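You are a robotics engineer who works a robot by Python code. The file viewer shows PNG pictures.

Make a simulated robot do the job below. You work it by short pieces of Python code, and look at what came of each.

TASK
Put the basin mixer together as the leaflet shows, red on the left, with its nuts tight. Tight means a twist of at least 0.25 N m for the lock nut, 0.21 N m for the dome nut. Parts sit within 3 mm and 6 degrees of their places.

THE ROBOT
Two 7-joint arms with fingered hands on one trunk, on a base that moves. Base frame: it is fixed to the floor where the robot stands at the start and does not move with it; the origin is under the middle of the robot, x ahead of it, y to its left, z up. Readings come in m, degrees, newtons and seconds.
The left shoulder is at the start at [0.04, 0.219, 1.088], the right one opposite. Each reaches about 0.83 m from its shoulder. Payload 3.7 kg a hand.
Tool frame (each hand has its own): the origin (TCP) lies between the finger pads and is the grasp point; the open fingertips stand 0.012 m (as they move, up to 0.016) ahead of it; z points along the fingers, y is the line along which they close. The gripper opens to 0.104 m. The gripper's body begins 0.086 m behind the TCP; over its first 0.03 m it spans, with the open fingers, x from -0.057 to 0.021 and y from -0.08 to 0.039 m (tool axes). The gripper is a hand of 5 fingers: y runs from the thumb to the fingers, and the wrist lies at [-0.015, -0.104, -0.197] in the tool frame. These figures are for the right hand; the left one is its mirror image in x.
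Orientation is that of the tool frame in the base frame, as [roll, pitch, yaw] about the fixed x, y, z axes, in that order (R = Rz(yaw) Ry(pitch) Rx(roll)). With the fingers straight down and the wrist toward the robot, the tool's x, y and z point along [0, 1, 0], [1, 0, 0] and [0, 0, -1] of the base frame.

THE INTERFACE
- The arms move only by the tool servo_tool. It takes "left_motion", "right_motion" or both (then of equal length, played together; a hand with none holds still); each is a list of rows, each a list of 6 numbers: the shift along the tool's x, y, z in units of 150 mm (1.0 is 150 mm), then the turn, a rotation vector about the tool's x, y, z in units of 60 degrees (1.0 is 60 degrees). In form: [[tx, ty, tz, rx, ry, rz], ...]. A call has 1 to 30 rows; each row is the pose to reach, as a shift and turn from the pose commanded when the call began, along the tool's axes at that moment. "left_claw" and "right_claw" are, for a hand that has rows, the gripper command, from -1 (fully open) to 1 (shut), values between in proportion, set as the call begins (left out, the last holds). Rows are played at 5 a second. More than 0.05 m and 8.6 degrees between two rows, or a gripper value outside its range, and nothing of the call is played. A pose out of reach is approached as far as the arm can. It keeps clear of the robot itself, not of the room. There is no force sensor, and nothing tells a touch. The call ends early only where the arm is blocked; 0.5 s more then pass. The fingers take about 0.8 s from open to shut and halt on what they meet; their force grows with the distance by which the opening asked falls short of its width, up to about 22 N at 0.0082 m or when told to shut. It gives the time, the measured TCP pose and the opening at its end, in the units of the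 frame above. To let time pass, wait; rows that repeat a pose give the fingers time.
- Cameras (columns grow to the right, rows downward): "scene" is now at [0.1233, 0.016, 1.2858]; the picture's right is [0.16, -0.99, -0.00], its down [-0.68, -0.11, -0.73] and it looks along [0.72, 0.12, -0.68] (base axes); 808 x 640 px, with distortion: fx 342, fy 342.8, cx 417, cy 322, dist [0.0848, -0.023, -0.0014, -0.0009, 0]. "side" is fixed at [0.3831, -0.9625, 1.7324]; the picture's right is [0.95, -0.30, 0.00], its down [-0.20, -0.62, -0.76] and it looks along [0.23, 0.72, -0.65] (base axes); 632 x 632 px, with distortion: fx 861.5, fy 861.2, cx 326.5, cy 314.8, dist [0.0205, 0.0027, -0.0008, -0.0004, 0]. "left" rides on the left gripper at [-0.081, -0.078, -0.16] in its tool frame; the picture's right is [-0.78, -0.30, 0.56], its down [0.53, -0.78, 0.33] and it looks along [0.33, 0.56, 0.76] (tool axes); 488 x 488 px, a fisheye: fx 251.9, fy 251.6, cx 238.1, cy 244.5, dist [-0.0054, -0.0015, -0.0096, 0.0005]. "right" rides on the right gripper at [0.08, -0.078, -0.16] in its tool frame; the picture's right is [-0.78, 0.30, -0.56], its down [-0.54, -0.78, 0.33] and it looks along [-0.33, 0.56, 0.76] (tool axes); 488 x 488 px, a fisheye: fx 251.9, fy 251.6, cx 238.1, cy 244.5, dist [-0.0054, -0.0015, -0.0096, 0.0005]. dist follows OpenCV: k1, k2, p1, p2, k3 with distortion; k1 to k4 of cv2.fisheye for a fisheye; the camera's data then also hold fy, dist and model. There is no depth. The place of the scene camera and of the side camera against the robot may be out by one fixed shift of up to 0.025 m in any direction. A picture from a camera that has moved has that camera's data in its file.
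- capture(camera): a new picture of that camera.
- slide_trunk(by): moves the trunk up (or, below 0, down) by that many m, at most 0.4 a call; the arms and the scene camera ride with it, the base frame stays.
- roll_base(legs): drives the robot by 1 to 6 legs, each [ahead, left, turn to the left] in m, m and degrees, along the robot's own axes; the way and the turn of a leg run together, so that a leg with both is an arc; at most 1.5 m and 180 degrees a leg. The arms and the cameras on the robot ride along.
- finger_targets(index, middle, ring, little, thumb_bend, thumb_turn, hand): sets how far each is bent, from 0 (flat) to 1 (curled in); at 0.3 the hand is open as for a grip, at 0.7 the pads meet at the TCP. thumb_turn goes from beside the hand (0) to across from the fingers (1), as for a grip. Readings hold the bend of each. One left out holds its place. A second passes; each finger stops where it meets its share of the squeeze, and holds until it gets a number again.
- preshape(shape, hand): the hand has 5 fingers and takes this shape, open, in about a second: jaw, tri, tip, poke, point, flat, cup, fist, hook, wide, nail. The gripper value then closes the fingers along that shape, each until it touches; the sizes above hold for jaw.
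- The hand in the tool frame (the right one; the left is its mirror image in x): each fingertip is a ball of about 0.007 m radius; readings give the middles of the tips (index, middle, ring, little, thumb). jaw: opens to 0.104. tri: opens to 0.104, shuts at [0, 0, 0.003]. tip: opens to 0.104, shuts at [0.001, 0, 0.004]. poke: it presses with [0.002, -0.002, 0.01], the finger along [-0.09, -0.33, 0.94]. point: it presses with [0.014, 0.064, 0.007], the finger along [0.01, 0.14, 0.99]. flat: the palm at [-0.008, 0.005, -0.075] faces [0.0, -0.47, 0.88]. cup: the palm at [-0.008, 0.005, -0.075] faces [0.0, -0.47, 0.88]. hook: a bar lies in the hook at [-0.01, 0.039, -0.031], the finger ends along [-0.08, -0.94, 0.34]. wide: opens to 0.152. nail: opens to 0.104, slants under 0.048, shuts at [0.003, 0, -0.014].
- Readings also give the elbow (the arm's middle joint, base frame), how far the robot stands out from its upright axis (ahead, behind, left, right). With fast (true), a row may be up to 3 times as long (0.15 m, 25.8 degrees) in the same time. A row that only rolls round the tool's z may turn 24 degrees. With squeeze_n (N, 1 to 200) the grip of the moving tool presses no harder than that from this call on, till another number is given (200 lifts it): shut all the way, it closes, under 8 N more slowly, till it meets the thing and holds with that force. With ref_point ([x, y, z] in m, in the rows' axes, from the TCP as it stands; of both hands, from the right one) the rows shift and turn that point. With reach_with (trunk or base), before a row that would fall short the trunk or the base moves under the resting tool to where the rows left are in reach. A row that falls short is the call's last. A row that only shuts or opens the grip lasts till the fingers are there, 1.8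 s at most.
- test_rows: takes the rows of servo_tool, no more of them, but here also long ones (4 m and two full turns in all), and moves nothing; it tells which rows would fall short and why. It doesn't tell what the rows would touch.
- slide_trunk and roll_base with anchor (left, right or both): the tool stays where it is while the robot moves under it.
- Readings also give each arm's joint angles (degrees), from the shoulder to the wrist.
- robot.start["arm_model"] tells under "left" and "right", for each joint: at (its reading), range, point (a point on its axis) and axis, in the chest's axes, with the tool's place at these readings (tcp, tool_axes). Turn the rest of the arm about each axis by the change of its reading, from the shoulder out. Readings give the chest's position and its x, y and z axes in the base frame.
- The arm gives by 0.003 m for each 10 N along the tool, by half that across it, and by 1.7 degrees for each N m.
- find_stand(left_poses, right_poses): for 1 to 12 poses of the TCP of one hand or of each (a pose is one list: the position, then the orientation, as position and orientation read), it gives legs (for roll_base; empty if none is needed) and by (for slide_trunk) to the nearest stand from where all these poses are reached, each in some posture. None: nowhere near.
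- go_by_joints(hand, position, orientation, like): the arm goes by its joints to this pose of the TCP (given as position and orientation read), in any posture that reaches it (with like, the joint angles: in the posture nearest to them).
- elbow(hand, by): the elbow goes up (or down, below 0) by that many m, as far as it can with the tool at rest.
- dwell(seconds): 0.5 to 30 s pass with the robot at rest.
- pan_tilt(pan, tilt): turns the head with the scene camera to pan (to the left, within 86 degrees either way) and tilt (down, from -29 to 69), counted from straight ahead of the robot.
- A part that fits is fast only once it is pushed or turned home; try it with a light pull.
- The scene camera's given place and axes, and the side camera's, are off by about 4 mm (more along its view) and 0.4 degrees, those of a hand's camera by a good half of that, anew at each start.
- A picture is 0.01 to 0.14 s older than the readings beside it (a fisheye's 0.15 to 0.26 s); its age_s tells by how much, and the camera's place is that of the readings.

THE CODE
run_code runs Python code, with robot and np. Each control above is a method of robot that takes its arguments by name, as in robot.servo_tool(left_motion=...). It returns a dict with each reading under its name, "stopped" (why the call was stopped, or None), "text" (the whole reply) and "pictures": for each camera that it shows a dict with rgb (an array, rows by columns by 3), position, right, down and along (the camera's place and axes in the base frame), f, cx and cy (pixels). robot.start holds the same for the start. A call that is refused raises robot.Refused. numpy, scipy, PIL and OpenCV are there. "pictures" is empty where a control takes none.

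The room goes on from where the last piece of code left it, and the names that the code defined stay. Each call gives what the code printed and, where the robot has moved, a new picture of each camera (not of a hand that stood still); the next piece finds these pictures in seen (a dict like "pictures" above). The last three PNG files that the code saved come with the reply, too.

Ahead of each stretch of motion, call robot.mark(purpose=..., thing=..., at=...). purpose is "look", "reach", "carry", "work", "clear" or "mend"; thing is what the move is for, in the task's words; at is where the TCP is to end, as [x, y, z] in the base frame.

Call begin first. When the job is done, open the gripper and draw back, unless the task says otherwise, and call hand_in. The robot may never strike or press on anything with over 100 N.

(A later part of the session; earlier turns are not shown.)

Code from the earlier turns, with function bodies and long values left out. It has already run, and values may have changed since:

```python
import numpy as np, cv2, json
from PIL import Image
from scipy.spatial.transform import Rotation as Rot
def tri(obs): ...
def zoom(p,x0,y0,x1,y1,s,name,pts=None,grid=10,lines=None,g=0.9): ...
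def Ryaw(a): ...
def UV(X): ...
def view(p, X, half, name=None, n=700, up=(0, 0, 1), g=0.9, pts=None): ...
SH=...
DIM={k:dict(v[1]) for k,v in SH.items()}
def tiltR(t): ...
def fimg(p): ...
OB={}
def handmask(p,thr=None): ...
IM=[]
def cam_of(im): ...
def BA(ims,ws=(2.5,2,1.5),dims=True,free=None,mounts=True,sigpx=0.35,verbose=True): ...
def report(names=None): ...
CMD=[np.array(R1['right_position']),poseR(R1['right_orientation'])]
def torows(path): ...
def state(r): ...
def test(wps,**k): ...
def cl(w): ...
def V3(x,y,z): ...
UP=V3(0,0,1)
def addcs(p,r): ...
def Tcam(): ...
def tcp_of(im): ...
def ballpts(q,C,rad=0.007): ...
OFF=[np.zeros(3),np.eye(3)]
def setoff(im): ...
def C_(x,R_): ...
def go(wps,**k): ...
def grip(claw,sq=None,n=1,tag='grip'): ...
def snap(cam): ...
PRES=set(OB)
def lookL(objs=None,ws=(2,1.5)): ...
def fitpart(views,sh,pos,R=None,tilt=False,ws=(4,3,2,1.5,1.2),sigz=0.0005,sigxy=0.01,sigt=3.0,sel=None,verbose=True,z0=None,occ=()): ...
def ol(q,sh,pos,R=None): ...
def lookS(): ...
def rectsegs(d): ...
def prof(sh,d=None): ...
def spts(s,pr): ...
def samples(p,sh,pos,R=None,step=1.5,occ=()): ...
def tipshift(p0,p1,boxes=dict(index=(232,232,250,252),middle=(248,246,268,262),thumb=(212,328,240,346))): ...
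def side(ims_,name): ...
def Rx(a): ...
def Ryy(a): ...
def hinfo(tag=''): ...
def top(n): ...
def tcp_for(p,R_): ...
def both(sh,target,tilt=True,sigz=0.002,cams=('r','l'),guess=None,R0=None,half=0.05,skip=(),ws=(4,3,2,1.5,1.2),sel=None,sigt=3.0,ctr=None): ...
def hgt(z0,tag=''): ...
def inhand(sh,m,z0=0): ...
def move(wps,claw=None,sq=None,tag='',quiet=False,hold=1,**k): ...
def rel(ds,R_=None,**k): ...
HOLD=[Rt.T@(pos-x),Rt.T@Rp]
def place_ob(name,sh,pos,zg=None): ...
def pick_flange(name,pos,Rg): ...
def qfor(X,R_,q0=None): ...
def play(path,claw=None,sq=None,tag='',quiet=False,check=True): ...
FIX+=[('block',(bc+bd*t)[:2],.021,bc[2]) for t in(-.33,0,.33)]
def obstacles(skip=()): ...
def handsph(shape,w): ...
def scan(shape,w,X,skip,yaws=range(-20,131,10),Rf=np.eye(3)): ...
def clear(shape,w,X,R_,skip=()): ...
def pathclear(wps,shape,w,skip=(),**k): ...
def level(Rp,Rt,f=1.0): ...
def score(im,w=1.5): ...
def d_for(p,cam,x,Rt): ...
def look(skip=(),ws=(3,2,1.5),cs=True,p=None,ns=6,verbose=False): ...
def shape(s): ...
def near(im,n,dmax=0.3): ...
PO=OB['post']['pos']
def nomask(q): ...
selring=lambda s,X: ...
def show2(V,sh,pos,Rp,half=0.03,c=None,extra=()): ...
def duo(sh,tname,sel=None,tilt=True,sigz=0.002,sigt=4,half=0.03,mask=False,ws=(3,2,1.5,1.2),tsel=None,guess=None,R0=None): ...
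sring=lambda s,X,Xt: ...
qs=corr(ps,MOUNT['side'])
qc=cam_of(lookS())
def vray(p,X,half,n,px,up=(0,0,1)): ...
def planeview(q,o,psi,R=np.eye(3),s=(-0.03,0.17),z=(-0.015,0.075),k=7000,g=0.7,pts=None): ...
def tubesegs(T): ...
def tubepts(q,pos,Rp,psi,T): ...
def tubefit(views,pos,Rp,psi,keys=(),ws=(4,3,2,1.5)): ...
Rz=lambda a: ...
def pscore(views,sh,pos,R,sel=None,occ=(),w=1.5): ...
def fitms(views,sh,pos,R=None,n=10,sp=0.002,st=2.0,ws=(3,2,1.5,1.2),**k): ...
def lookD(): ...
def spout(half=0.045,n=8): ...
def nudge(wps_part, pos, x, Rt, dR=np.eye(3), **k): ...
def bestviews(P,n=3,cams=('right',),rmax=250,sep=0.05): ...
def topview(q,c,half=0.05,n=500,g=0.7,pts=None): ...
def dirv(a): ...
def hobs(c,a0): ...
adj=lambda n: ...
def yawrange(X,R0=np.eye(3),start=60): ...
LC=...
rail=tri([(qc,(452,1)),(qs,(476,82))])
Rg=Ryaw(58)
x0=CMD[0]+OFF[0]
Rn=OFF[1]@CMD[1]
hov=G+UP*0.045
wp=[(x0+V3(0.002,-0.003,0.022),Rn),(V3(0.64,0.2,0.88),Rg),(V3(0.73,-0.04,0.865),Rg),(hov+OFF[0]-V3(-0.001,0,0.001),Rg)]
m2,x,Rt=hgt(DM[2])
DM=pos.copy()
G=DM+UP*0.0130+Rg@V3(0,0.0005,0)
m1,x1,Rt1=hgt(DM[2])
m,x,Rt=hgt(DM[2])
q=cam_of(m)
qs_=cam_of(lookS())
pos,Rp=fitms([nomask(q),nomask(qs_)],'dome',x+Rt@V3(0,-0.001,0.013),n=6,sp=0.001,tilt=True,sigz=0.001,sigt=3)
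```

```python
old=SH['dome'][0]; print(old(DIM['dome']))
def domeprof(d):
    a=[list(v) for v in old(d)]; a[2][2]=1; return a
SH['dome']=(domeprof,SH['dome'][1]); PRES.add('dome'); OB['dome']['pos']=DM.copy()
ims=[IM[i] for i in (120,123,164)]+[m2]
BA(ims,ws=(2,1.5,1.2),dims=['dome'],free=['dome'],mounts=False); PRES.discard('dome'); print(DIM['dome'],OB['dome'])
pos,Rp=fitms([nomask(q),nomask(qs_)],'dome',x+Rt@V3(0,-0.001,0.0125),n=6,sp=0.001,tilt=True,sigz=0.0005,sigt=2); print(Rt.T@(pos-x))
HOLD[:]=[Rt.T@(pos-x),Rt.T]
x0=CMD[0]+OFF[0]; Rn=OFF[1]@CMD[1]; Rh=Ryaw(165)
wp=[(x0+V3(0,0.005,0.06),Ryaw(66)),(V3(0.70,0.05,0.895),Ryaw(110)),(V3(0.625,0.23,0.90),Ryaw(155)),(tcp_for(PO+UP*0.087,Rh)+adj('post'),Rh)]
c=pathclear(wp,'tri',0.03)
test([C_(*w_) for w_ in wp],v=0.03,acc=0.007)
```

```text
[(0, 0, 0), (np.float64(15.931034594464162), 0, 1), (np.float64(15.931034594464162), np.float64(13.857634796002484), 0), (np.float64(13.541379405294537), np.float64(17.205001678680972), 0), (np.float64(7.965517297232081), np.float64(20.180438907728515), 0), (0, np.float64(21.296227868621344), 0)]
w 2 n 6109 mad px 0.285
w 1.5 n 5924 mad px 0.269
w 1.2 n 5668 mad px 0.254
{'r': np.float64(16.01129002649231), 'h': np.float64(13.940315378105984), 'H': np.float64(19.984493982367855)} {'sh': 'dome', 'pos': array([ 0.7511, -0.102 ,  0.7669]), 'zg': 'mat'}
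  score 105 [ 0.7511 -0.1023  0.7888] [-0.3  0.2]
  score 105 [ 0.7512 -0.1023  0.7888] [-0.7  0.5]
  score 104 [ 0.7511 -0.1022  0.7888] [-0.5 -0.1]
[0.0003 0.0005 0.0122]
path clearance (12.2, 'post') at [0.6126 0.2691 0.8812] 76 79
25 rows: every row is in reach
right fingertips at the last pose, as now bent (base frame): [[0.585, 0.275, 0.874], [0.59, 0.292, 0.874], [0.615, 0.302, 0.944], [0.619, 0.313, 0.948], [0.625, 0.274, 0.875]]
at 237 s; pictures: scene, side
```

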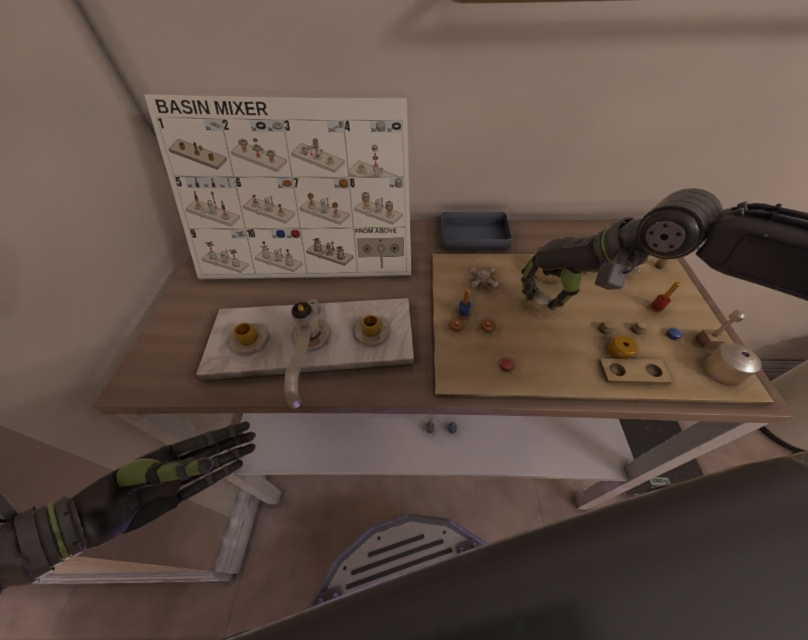

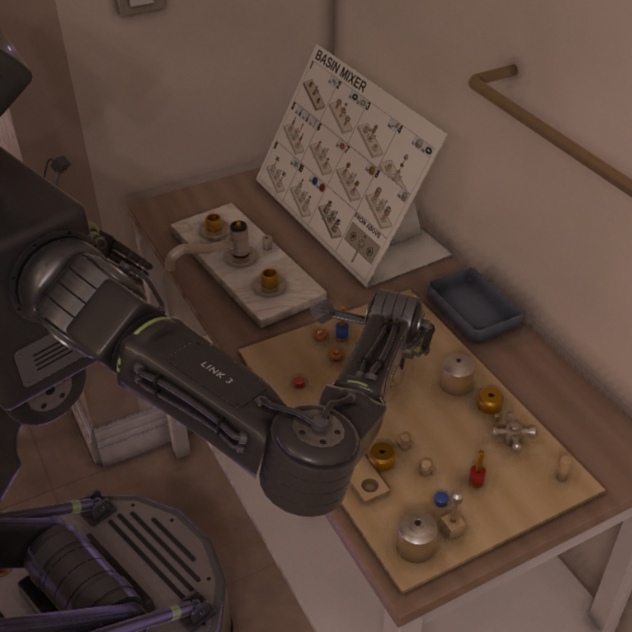

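```python
wp[-1]=(wp[-1][0]+UP*0.002,wp[-1][1])
r=go(wp,v=0.03,acc=0.007)
def quad(sh,target,half=0.03,tilt=True,sigz=0.0015,sigt=2,n=6,sp=0.001,sel=None,extra=(),guess=None,R0=None,cams='rlsd',mask=False,cz=0.008,occ=()):
    m=look(); x,Rt=setoff(m); V=dict(r=cam_of(m),l=cam_of(lookL()),s=cam_of(lookS()),d=cam_of(lookD()))
    g=x+Rt@HOLD[0] if guess is None else guess
    pos,Rp=fitms([V[k] if mask else nomask(V[k]) for k in cams],sh,g,R=Rt@HOLD[1] if R0 is None else R0,n=n,sp=sp,st=1.0,tilt=tilt,sigz=sigz,sigt=sigt,sel=sel,sigxy=0.003,occ=occ)
    print('in tool',((Rt.T@(pos-x))*1e3).round(1),'part-target mm',((pos-target)*1e3).round(2),'by hand',((g-target)*1e3).round(2))
    show4(V,sh,pos,Rp,half,extra,cz); return pos,Rp,x,Rt,V
def show4(V,sh,pos,Rp,half=0.03,extra=(),cz=0.008,name='a.png'):
    P=lambda q,sh,pos,Rp:spts(samples(q,sh,pos,Rp,step=1.0),prof(sh))[0]@Rp.T+pos
    L=[(sh,pos,Rp)]+[(OB[n]['sh'],OB[n]['pos'],np.eye(3)) for n in extra]
    ims=[view(V[k],pos+UP*cz,half,None,620,g=0.6,pts=np.vstack([P(V[k],*l) for l in L])) for k in 'rlsd' if k in V]
    o=Image.new('RGB',(1240,620*((len(ims)+1)//2)))
    for i,im in enumerate(ims): o.paste(im,(620*(i%2),620*(i//2)))
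    o.save(name)
ST=PO+UP*0.0797
pos,Rp,x,Rt,V=quad('dome',ST,extra=['o2'],cz=0)
```

```text
t 242.7 pos [0.606, 0.2776, 0.8788] read-cmd mm [-2.8 -2.2  1.2] deg [ 0.13 -0.02  0.32] w 0.0228 q [76.9, 0.2, -63.5, 53.4, 100.5, -99.9, -83.1] elb [0.6138, -0.0099, 1.0289]
  tips [[9.6, 17.6, 3.1], [-8.7, 17.5, 3.8], [-25.0, -2.8, -66.2], [-36.8, -5.3, -70.3], [0.4, -21.4, 3.4]] bend [0.61, 0.63, 1.0, 1.0, 0.6, 1.0]
vision tcp [0.6067 0.2784 0.878 ] off mm [-2.  -1.4  0.4] deg [-0.23 -0.16  0.62]
  score 168 [0.6067 0.2775 0.8667] [-0.2 -0.4]
  score 167 [0.6067 0.2774 0.8668] [-0.1  0.4]
  score 167 [0.6068 0.2773 0.8668] [-0.8  0.4]
in tool [ 0.9 -0.1 11.3] part-target mm [ 2.56 -1.68  8.39] by hand [ 2.14 -0.93  7.53]
at 243 s; pictures: scene, right, side, a.png
```

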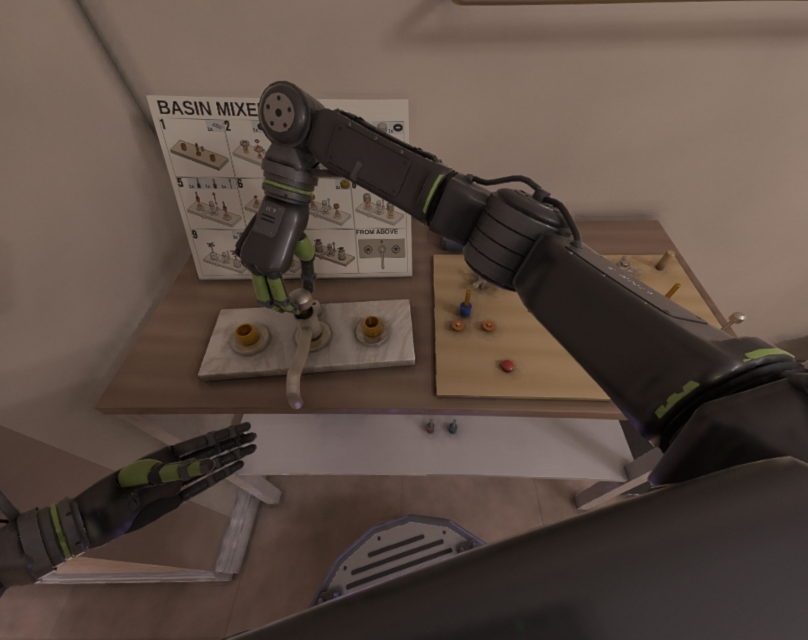

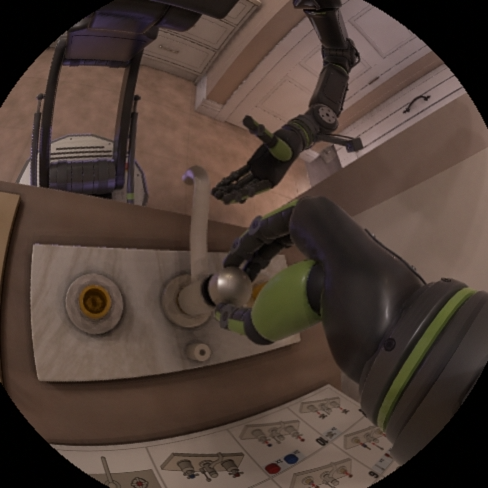

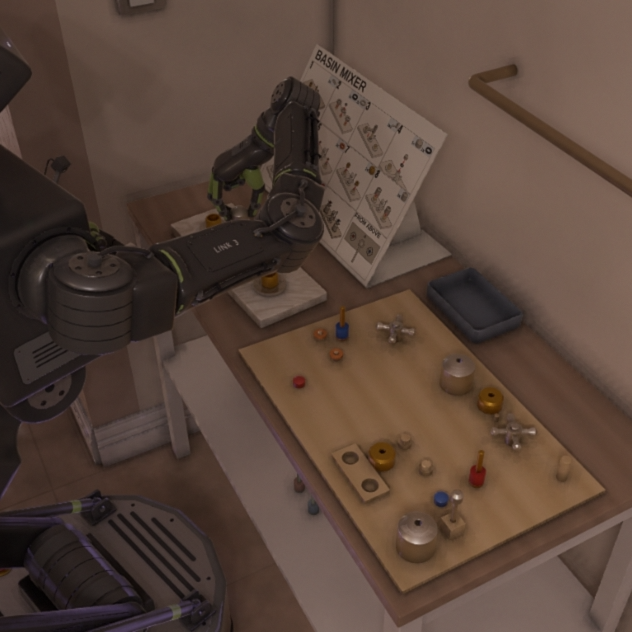

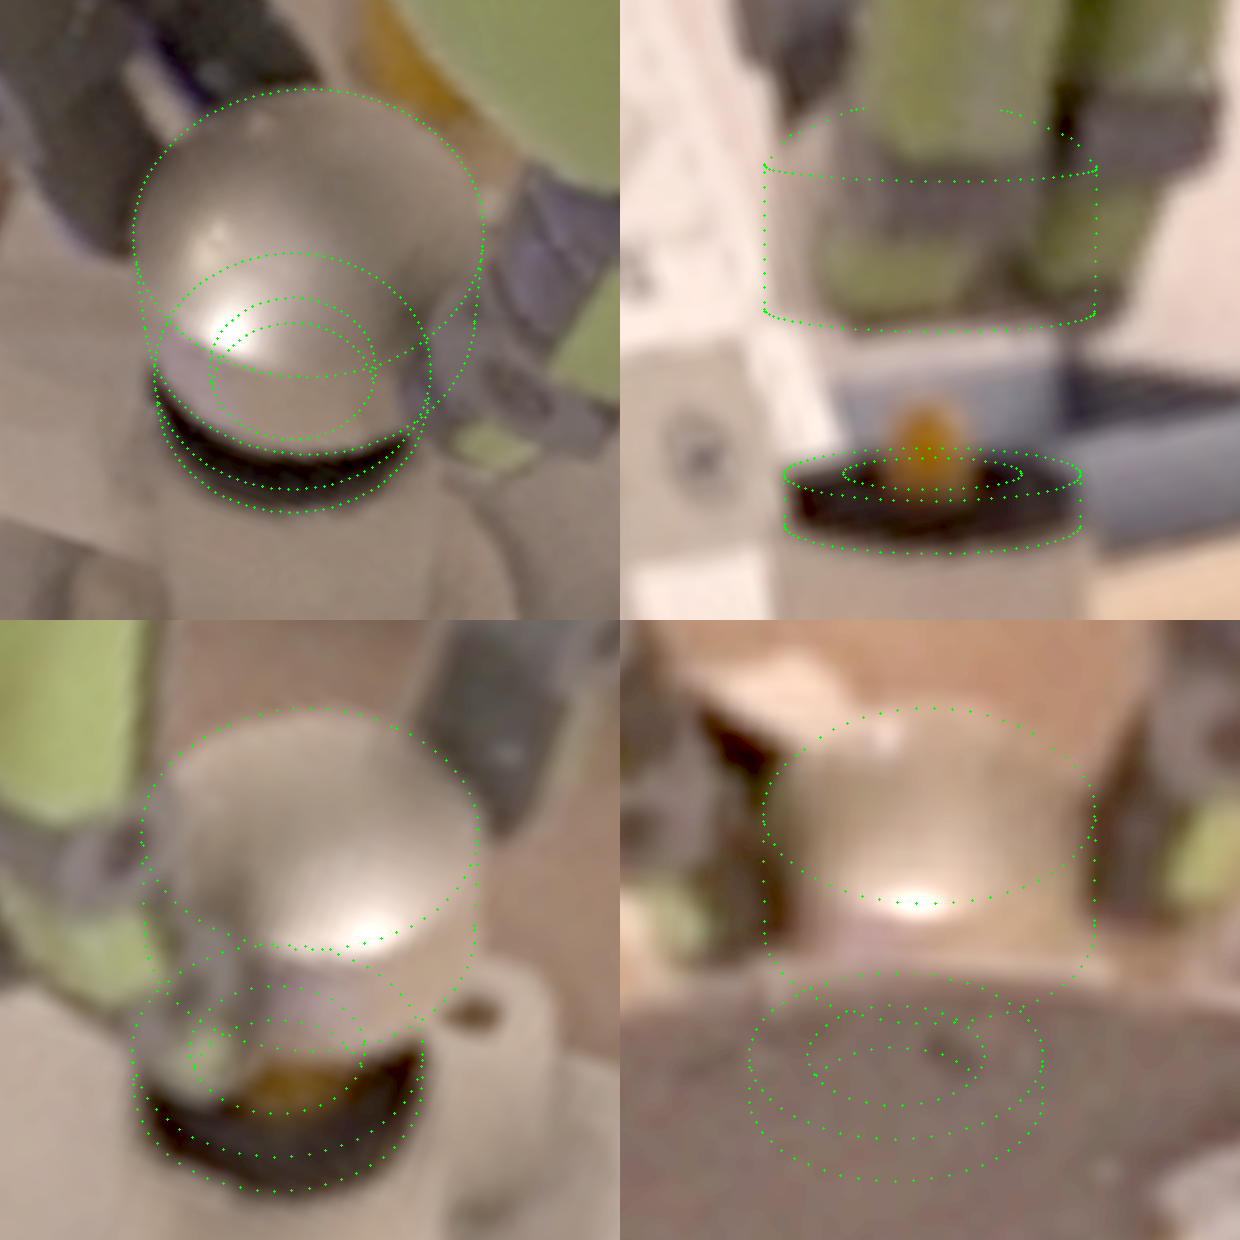

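```python
HOLD[:]=[V3(0.0006,0.0001,0.0118),np.eye(3)@Rt.T]
pos=x+Rt@HOLD[0]
r=nudge([ST+UP*0.004,ST-UP*0.0005],pos,x,Rt,v=0.003,acc=0.002,blend=0.002,quiet=True)
pos,Rp,x,Rt,V=quad('dome',ST,extra=['o2'],cz=0)
```

```text
vision tcp [0.6036 0.2791 0.8711] off mm [-2.8 -2.   1.9] deg [-0.28 -0.15  0.61]
  score 172 [0.6035 0.2787 0.8591] [-2.3 -0.8]
  score 170 [0.6034 0.2787 0.8591] [-1.6 -1. ]
  score 170 [0.6032 0.2787 0.8589] [-0.5 -0.6]
in tool [ 0.4  0.1 11.9] part-target mm [-0.65 -0.51  0.86] by hand [-0.73 -0.7   0.97]
at 244 s; pictures: scene, right, side, a.png
```

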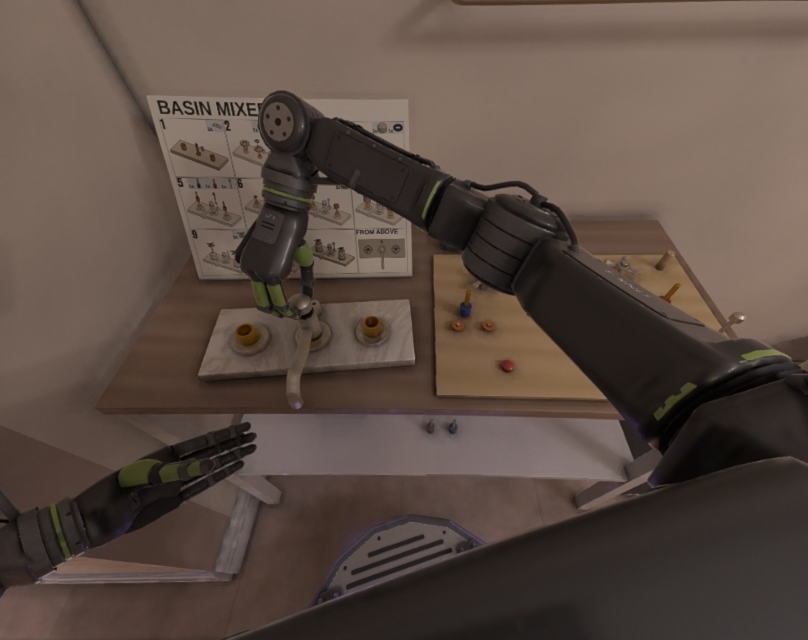

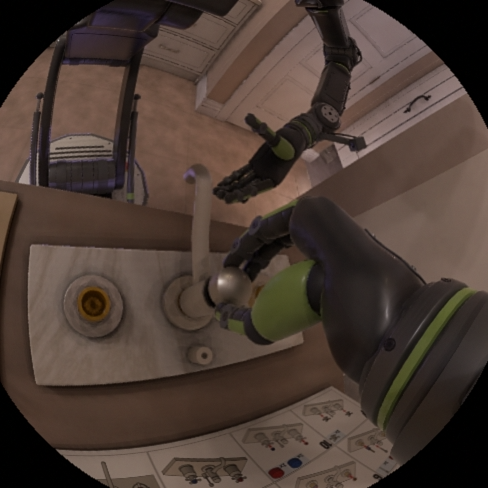

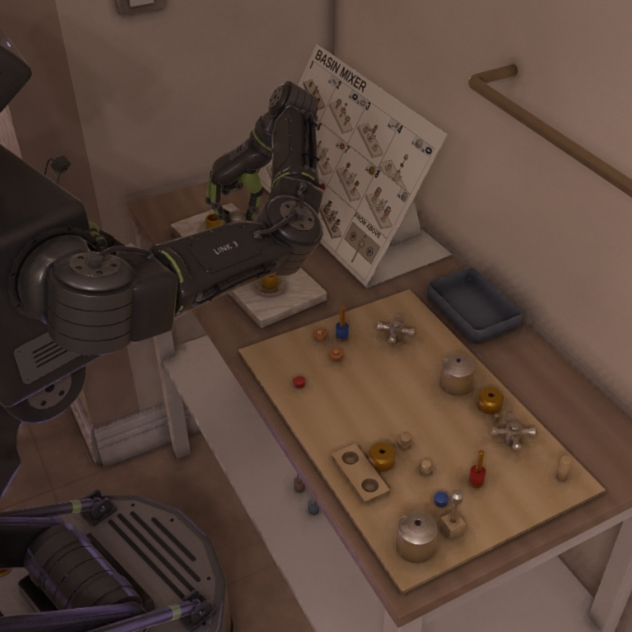

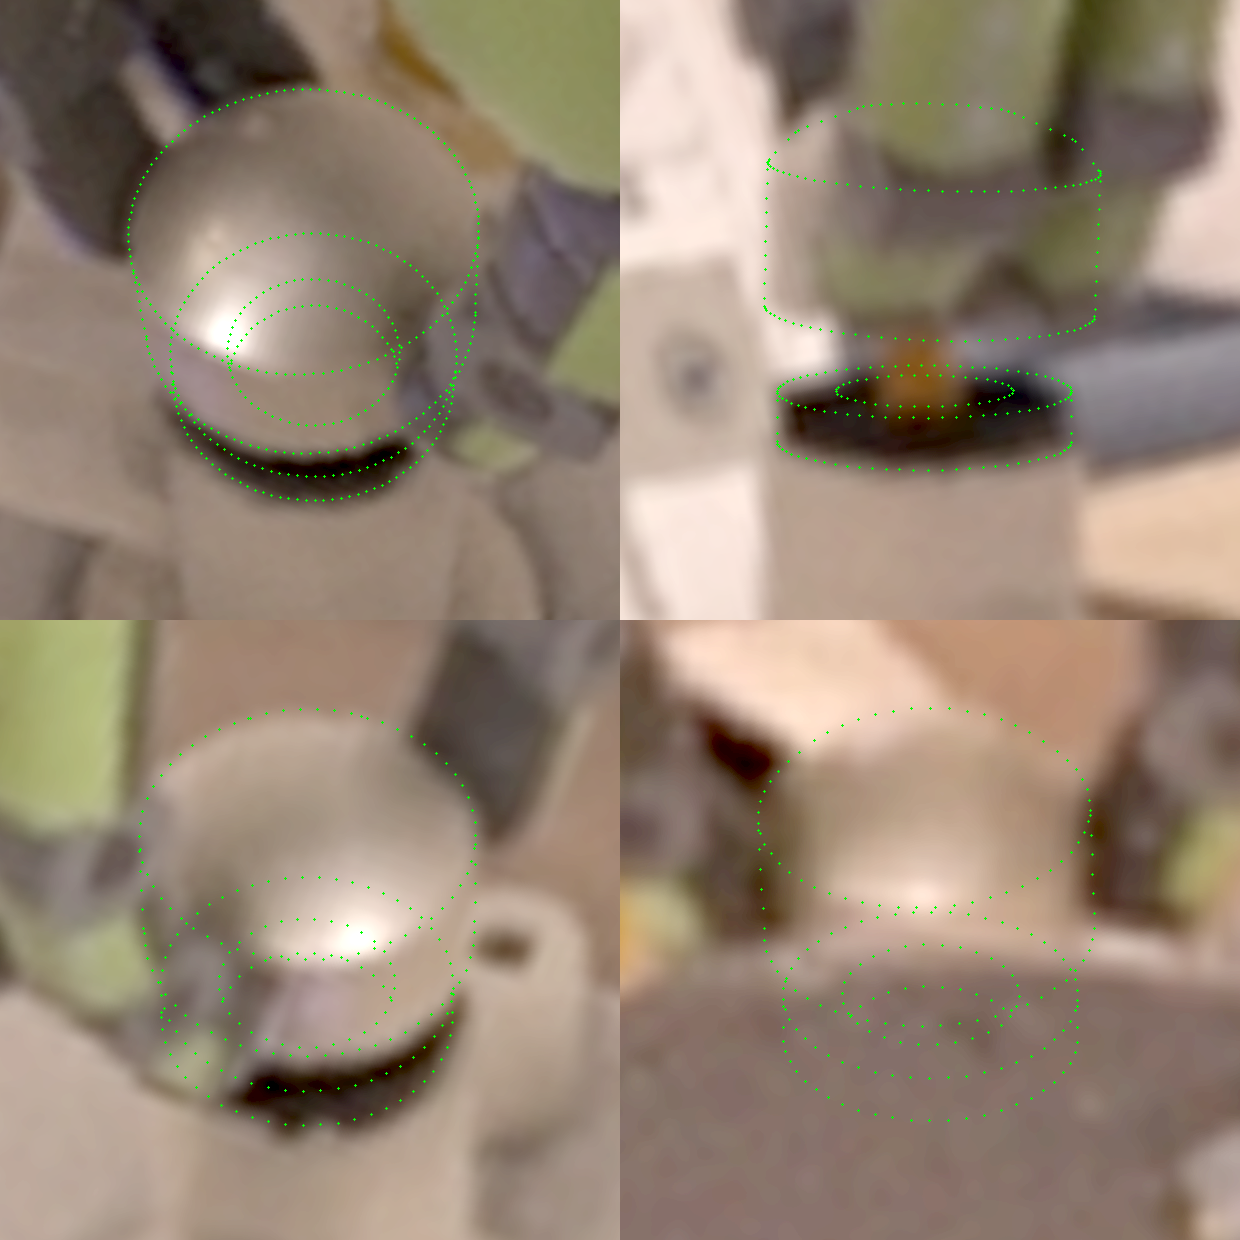

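```python
c=V3(0.0007,0.0008,0)
r=rel([c-UP*0.0008,c-UP*0.0055],v=0.002,acc=0.002,blend=0.001)
pos,Rp,x,Rt,V=quad('dome',ST,extra=['o2'],cz=0)
```

```text
t 245.1 pos [0.6044, 0.2802, 0.8677] read-cmd mm [-2.7 -1.7  4. ] deg [ 0.13 -0.02  0.32] w 0.0228 q [75.8, -0.3, -63.9, 53.0, 99.7, -99.1, -83.7] elb [0.6106, -0.009, 1.0198]
  tips [[9.6, 17.6, 3.1], [-8.7, 16.8, 3.4], [-25.0, -2.8, -66.2], [-36.8, -5.3, -70.3], [0.4, -21.4, 3.4]] bend [0.61, 0.63, 1.0, 1.0, 0.6, 1.0]
vision tcp [0.6041 0.28   0.867 ] off mm [-3.  -1.9  3.3] deg [-0.18 -0.13  0.54]
  score 176 [0.6041 0.2791 0.8558] [ 0.2 -0.7]
  score 176 [0.604  0.2791 0.8558] [ 0.5 -0.8]
  score 176 [0.6041 0.279  0.8558] [ 0.3 -0.5]
in tool [ 0.9 -0.2 11.2] part-target mm [-0.08 -0.08 -2.48] by hand [-0.27  0.23 -3.1 ]
at 245 s; pictures: scene, right, side, a.png
```

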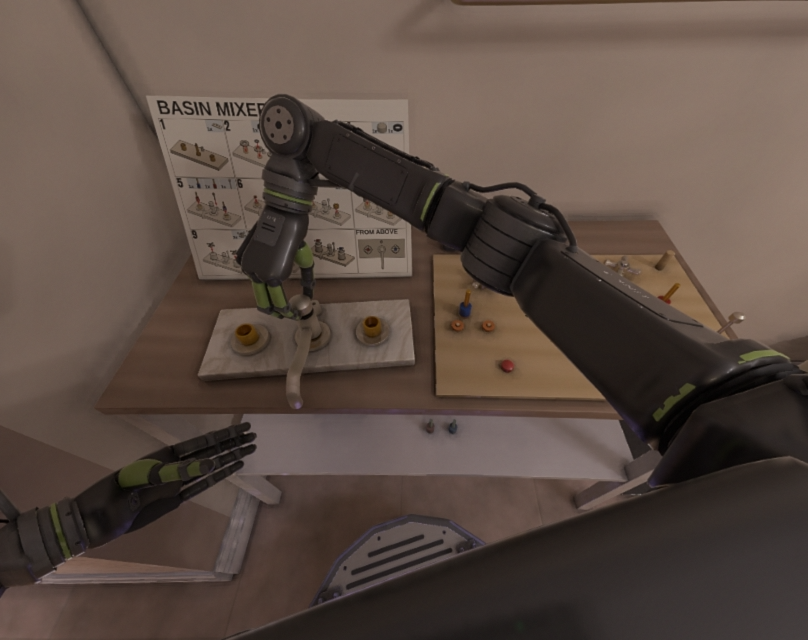

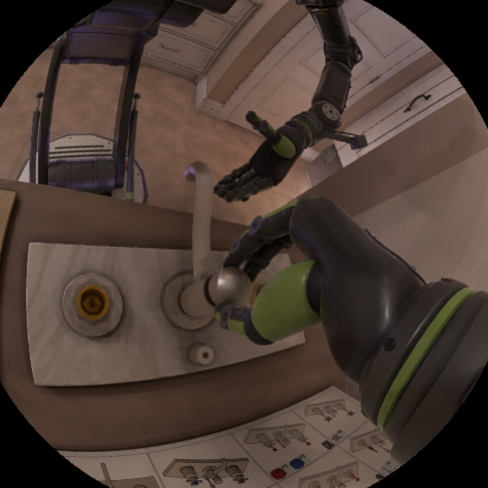

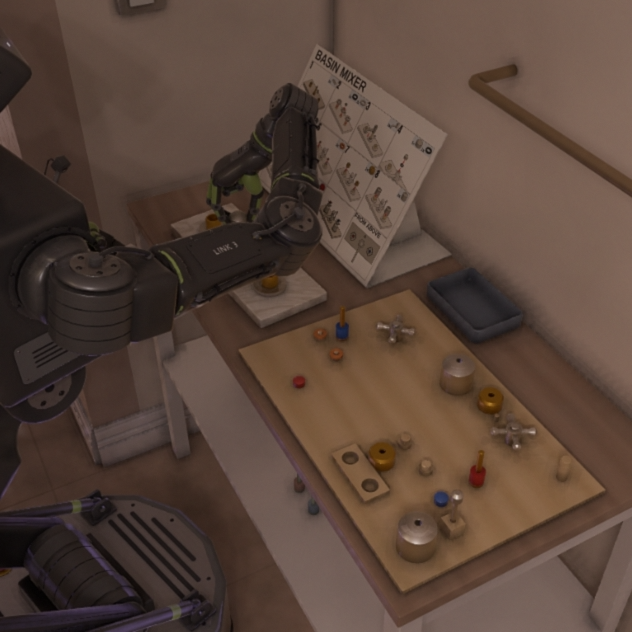

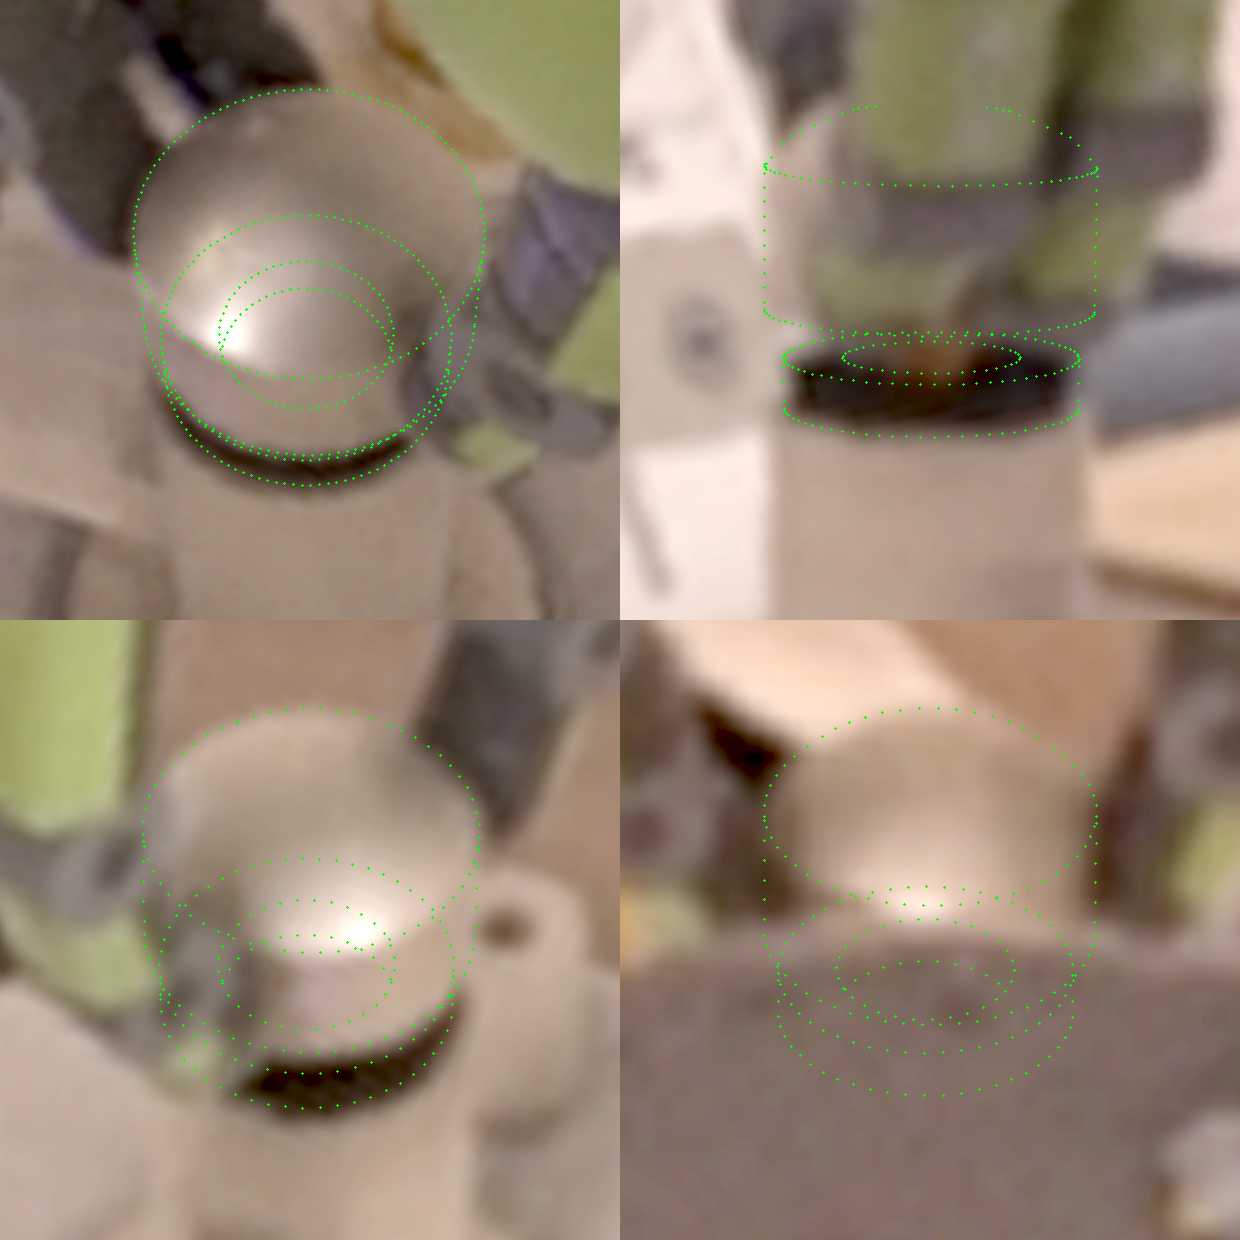

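```python
def yawof(R_): return np.degrees(np.arctan2(R_[1,1],R_[0,1]))
OFFY={'post':[(25,(-4.6,-0.3)),(57,(-4.2,-0.7)),(165,(-2.9,-1.9))]}
def offy(n,a): 
    A=[t[0] for t in OFFY[n]]; return V3(np.interp(a,A,[t[1][0] for t in OFFY[n]])*1e-3,np.interp(a,A,[t[1][1] for t in OFFY[n]])*1e-3,0)
ROFF=Rot.from_rotvec(np.radians([0.0,-0.12,0.45])).as_matrix()
def cmdat(n,C,a,z,h=V3(0.0005,0,0)):
    R_=Ryaw(a); p=V3(C[0],C[1],0)-R_@h-offy(n,a); p[2]=z; return (p,ROFF.T@R_)
def ramp(L,vmax,acc):
    for n in range(1,300):
        k=np.arange(n); st=np.minimum(vmax,np.minimum(acc*(k+.7),acc*(n-1-k+.6)))
        if st.sum()>=L: break
    return np.cumsum(st)/st.sum()
def arc(n,C,a0,a1,z0,z1,vmax=8.3,acc=3.5,h=V3(0.0005,0,0)):
    e=CMD[0]-cmdat(n,C,a0,z0,h)[0]; f=ramp(abs(a1-a0),vmax,acc); P=[]
    for i,s in enumerate(f):
        p,R_=cmdat(n,C,a0+(a1-a0)*s,z0+(z1-z0)*s,h); P.append((p+e*max(0,1-(i+1)/3),R_))
    return P
a0=yawof(ROFF@CMD[1]); z0=CMD[0][2]; print(a0,CMD[0]-cmdat('post',PO,a0,z0)[0])
robot.mark(purpose='work',thing='dome nut',at=[float(v) for v in x])
P=arc('post',PO,a0,27,z0,z0-0.001)
r=play(P+P[-1:],claw=cl(0.010),sq=16)
HOLD[0]=V3(0.0006,0,0.0112)
pos,Rp,x,Rt,V=quad('dome',ST,extra=['o2'],cz=0)
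psi,_=tubefit([V['r'],V['l'],V['s']],OB['hubP']['pos']+V3(0.0005,0,0),tiltR(np.radians([-0.1,-1.1])),196.3)
```

```text
164.93317328120364 [-0.0001  0.0004  0.    ]
t 249.3 pos [0.6038, 0.2786, 0.8665] read-cmd mm [-5.2 -0.4  3.8] deg [ 0.27 -0.21  0.55] w 0.0218 q [71.2, 7.5, -74.2, 101.1, 35.4, -101.8, 79.4] elb [0.6249, -0.0465, 0.988]
  tips [[7.4, 18.0, 4.3], [-8.7, 17.0, 4.1], [-25.0, -2.8, -66.2], [-36.8, -5.3, -70.3], [0.4, -21.4, 3.4]] bend [0.61, 0.63, 1.0, 1.0, 0.6, 1.0]
vision tcp [0.6045 0.2785 0.8655] off mm [-4.4 -0.6  2.8] deg [ 0.28 -0.23  1.35]
  score 151 [0.6042 0.2794 0.855 ] [-0.2 -0.5]
  score 150 [0.6042 0.2796 0.855 ] [-0.5 -1.5]
  score 149 [0.6042 0.2795 0.8549] [-0.4 -1. ]
in tool [ 1.   0.1 10.5] part-target mm [ 0.01  0.26 -3.33] by hand [ 0.1  -0.11 -4.  ]
tube psi 195.98 {'z0': 24.2, 'z1': 31.5, 'z2': 51.0, 's3': 137.4, 'r': 8.5} n 212 mad 0.51
at 249 s; pictures: scene, right, side, a.png
```

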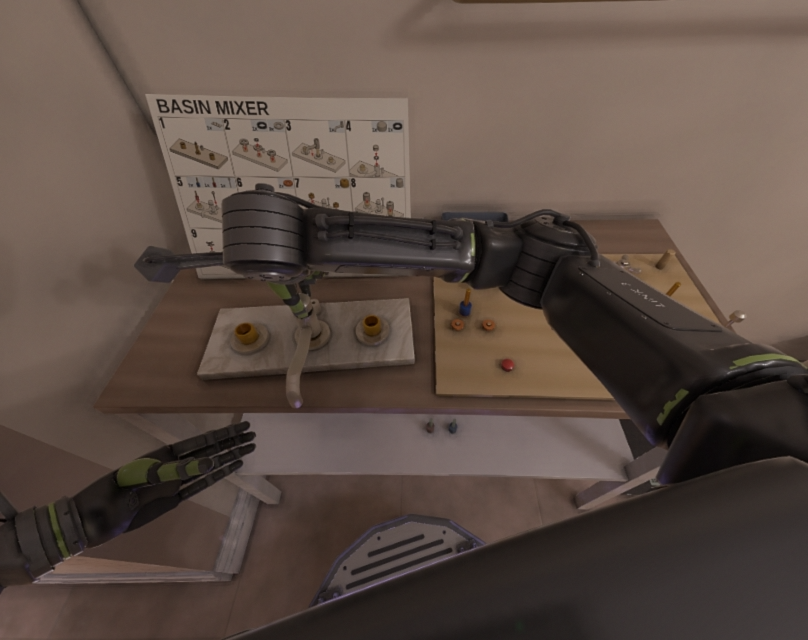

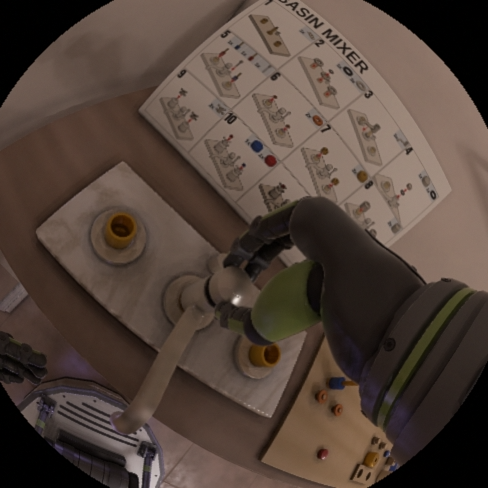

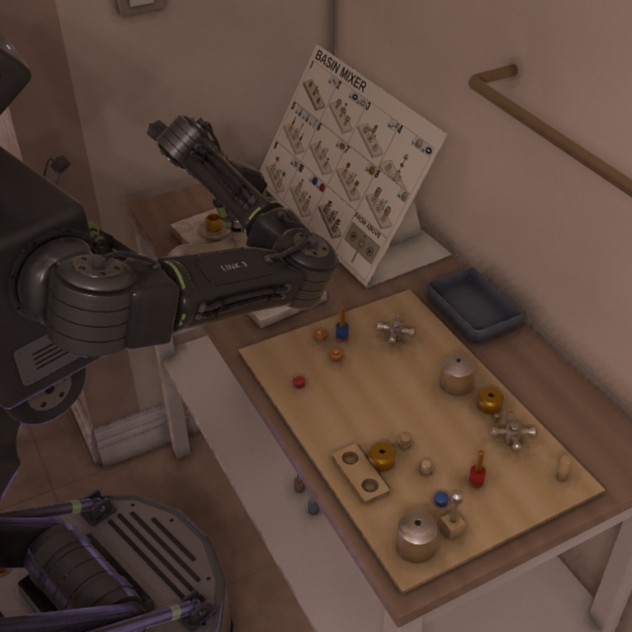

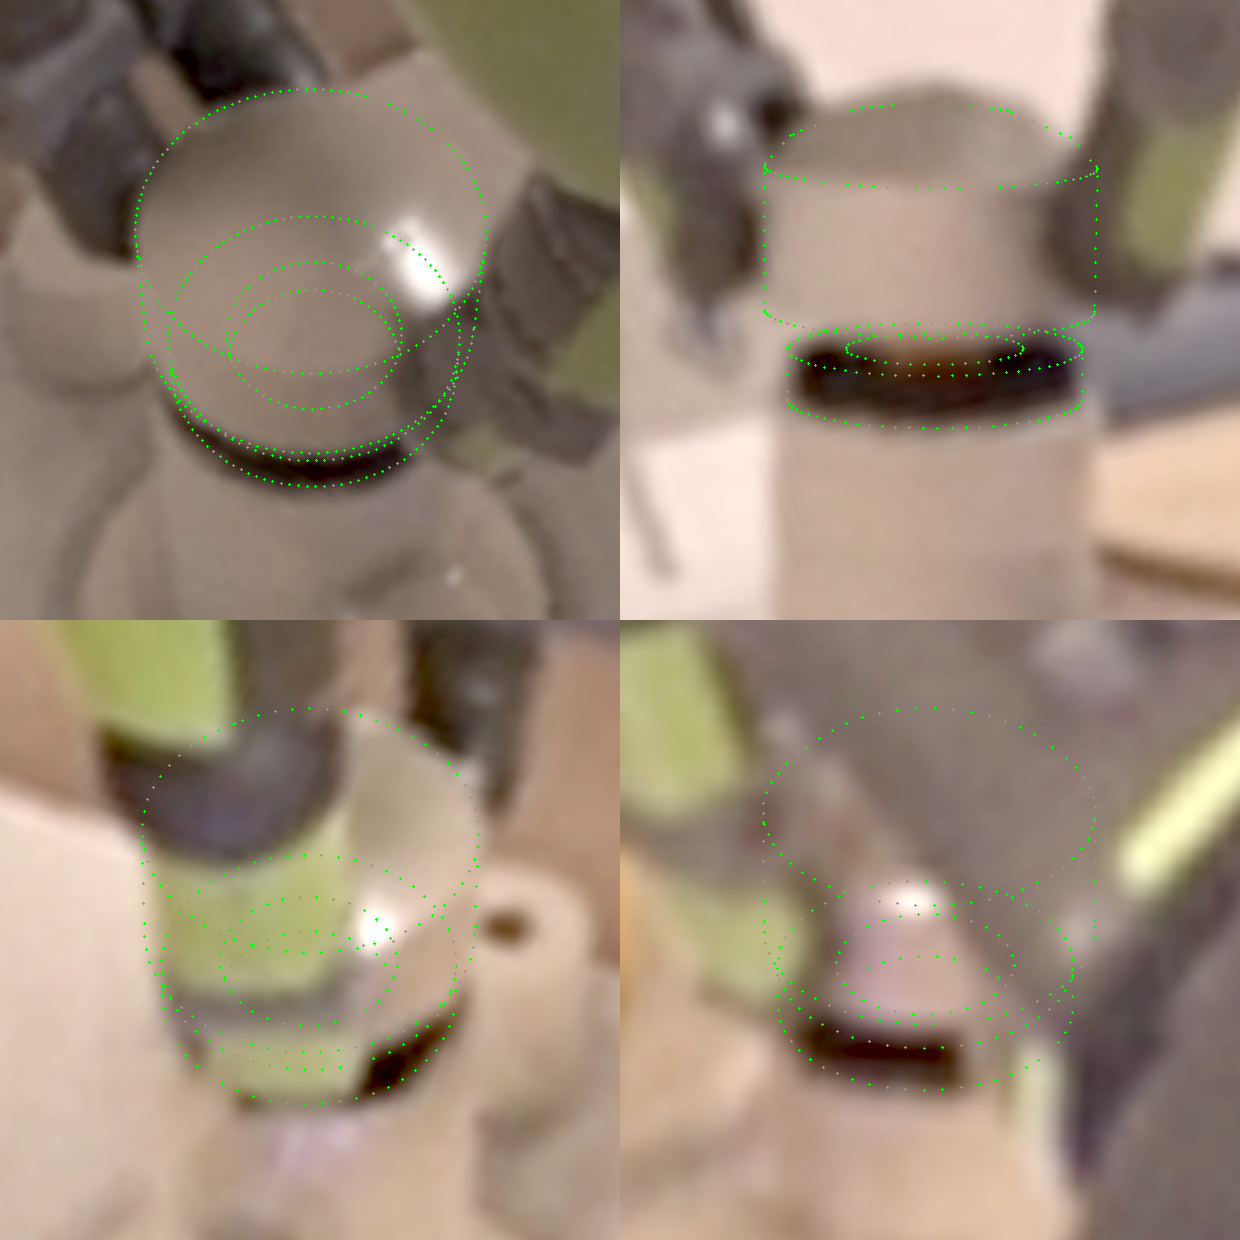

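```python
OFFY['post']=[(25,(-4.4,-0.6)),(57,(-4.2,-0.7)),(165,(-2.9,-1.9)),(180,(-2.8,-2.0))]
def playx(P,P2,**k):
    try: return play(P,**k)
    except robot.Refused as e:
        print('refused:',e); return play(P2,**k)
def rewind(n,C,a1,z1,w=0.046,vmax=16,h=V3(0.0005,0,0)):
    a0=yawof(ROFF@CMD[1])%360; z0=CMD[0][2]; hold=[(CMD[0].copy(),CMD[1])]*2
    P=arc(n,C,a0,a1,z0,z1,vmax=vmax,acc=5.5,h=h); P2=arc(n,C,a0,a1,z0,z1,h=h)
    return playx(hold+P+P[-1:],hold+P2+P2[-1:],claw=cl(w),quiet=True)
ZN=0.8550
r=rewind('post',PO,172,ZN+0.0125-0.0008)
pos,Rp,x,Rt,V=quad('dome',ST,extra=['o2'],cz=0,guess=V3(PO[0],PO[1],ZN),R0=np.eye(3)); state(r)
```

```text
vision tcp [0.6041 0.2791 0.8686] off mm [-3.  -2.5  1.9] deg [-0.2  -0.07  0.31]
  score 177 [0.604  0.2793 0.8549] [-0.5  0.1]
  score 177 [0.604  0.2793 0.8548] [-0.4  0.1]
  score 177 [0.6041 0.2793 0.8549] [-0.6  0. ]
in tool [-0.3  0.1 13.7] part-target mm [-0.12  0.12 -3.44] by hand [ 0.    0.   -3.29]
t 253.4 pos [0.6038, 0.2806, 0.8688] read-cmd mm [-3.3 -1.   2.1] deg [-0.07  0.09  0.25] w 0.0465 q [79.3, -2.2, -70.1, 47.5, 105.8, -100.7, -92.3] elb [0.6082, 0.0027, 1.036]
  tips [[8.8, 30.2, 3.7], [-9.2, 30.4, 4.1], [-24.6, -7.0, -54.5], [-36.4, -8.1, -62.6], [-0.7, -31.3, 2.4]] bend [0.52, 0.52, 0.95, 0.96, 0.52, 1.0]
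at 253 s; pictures: scene, right, side, a.png
```

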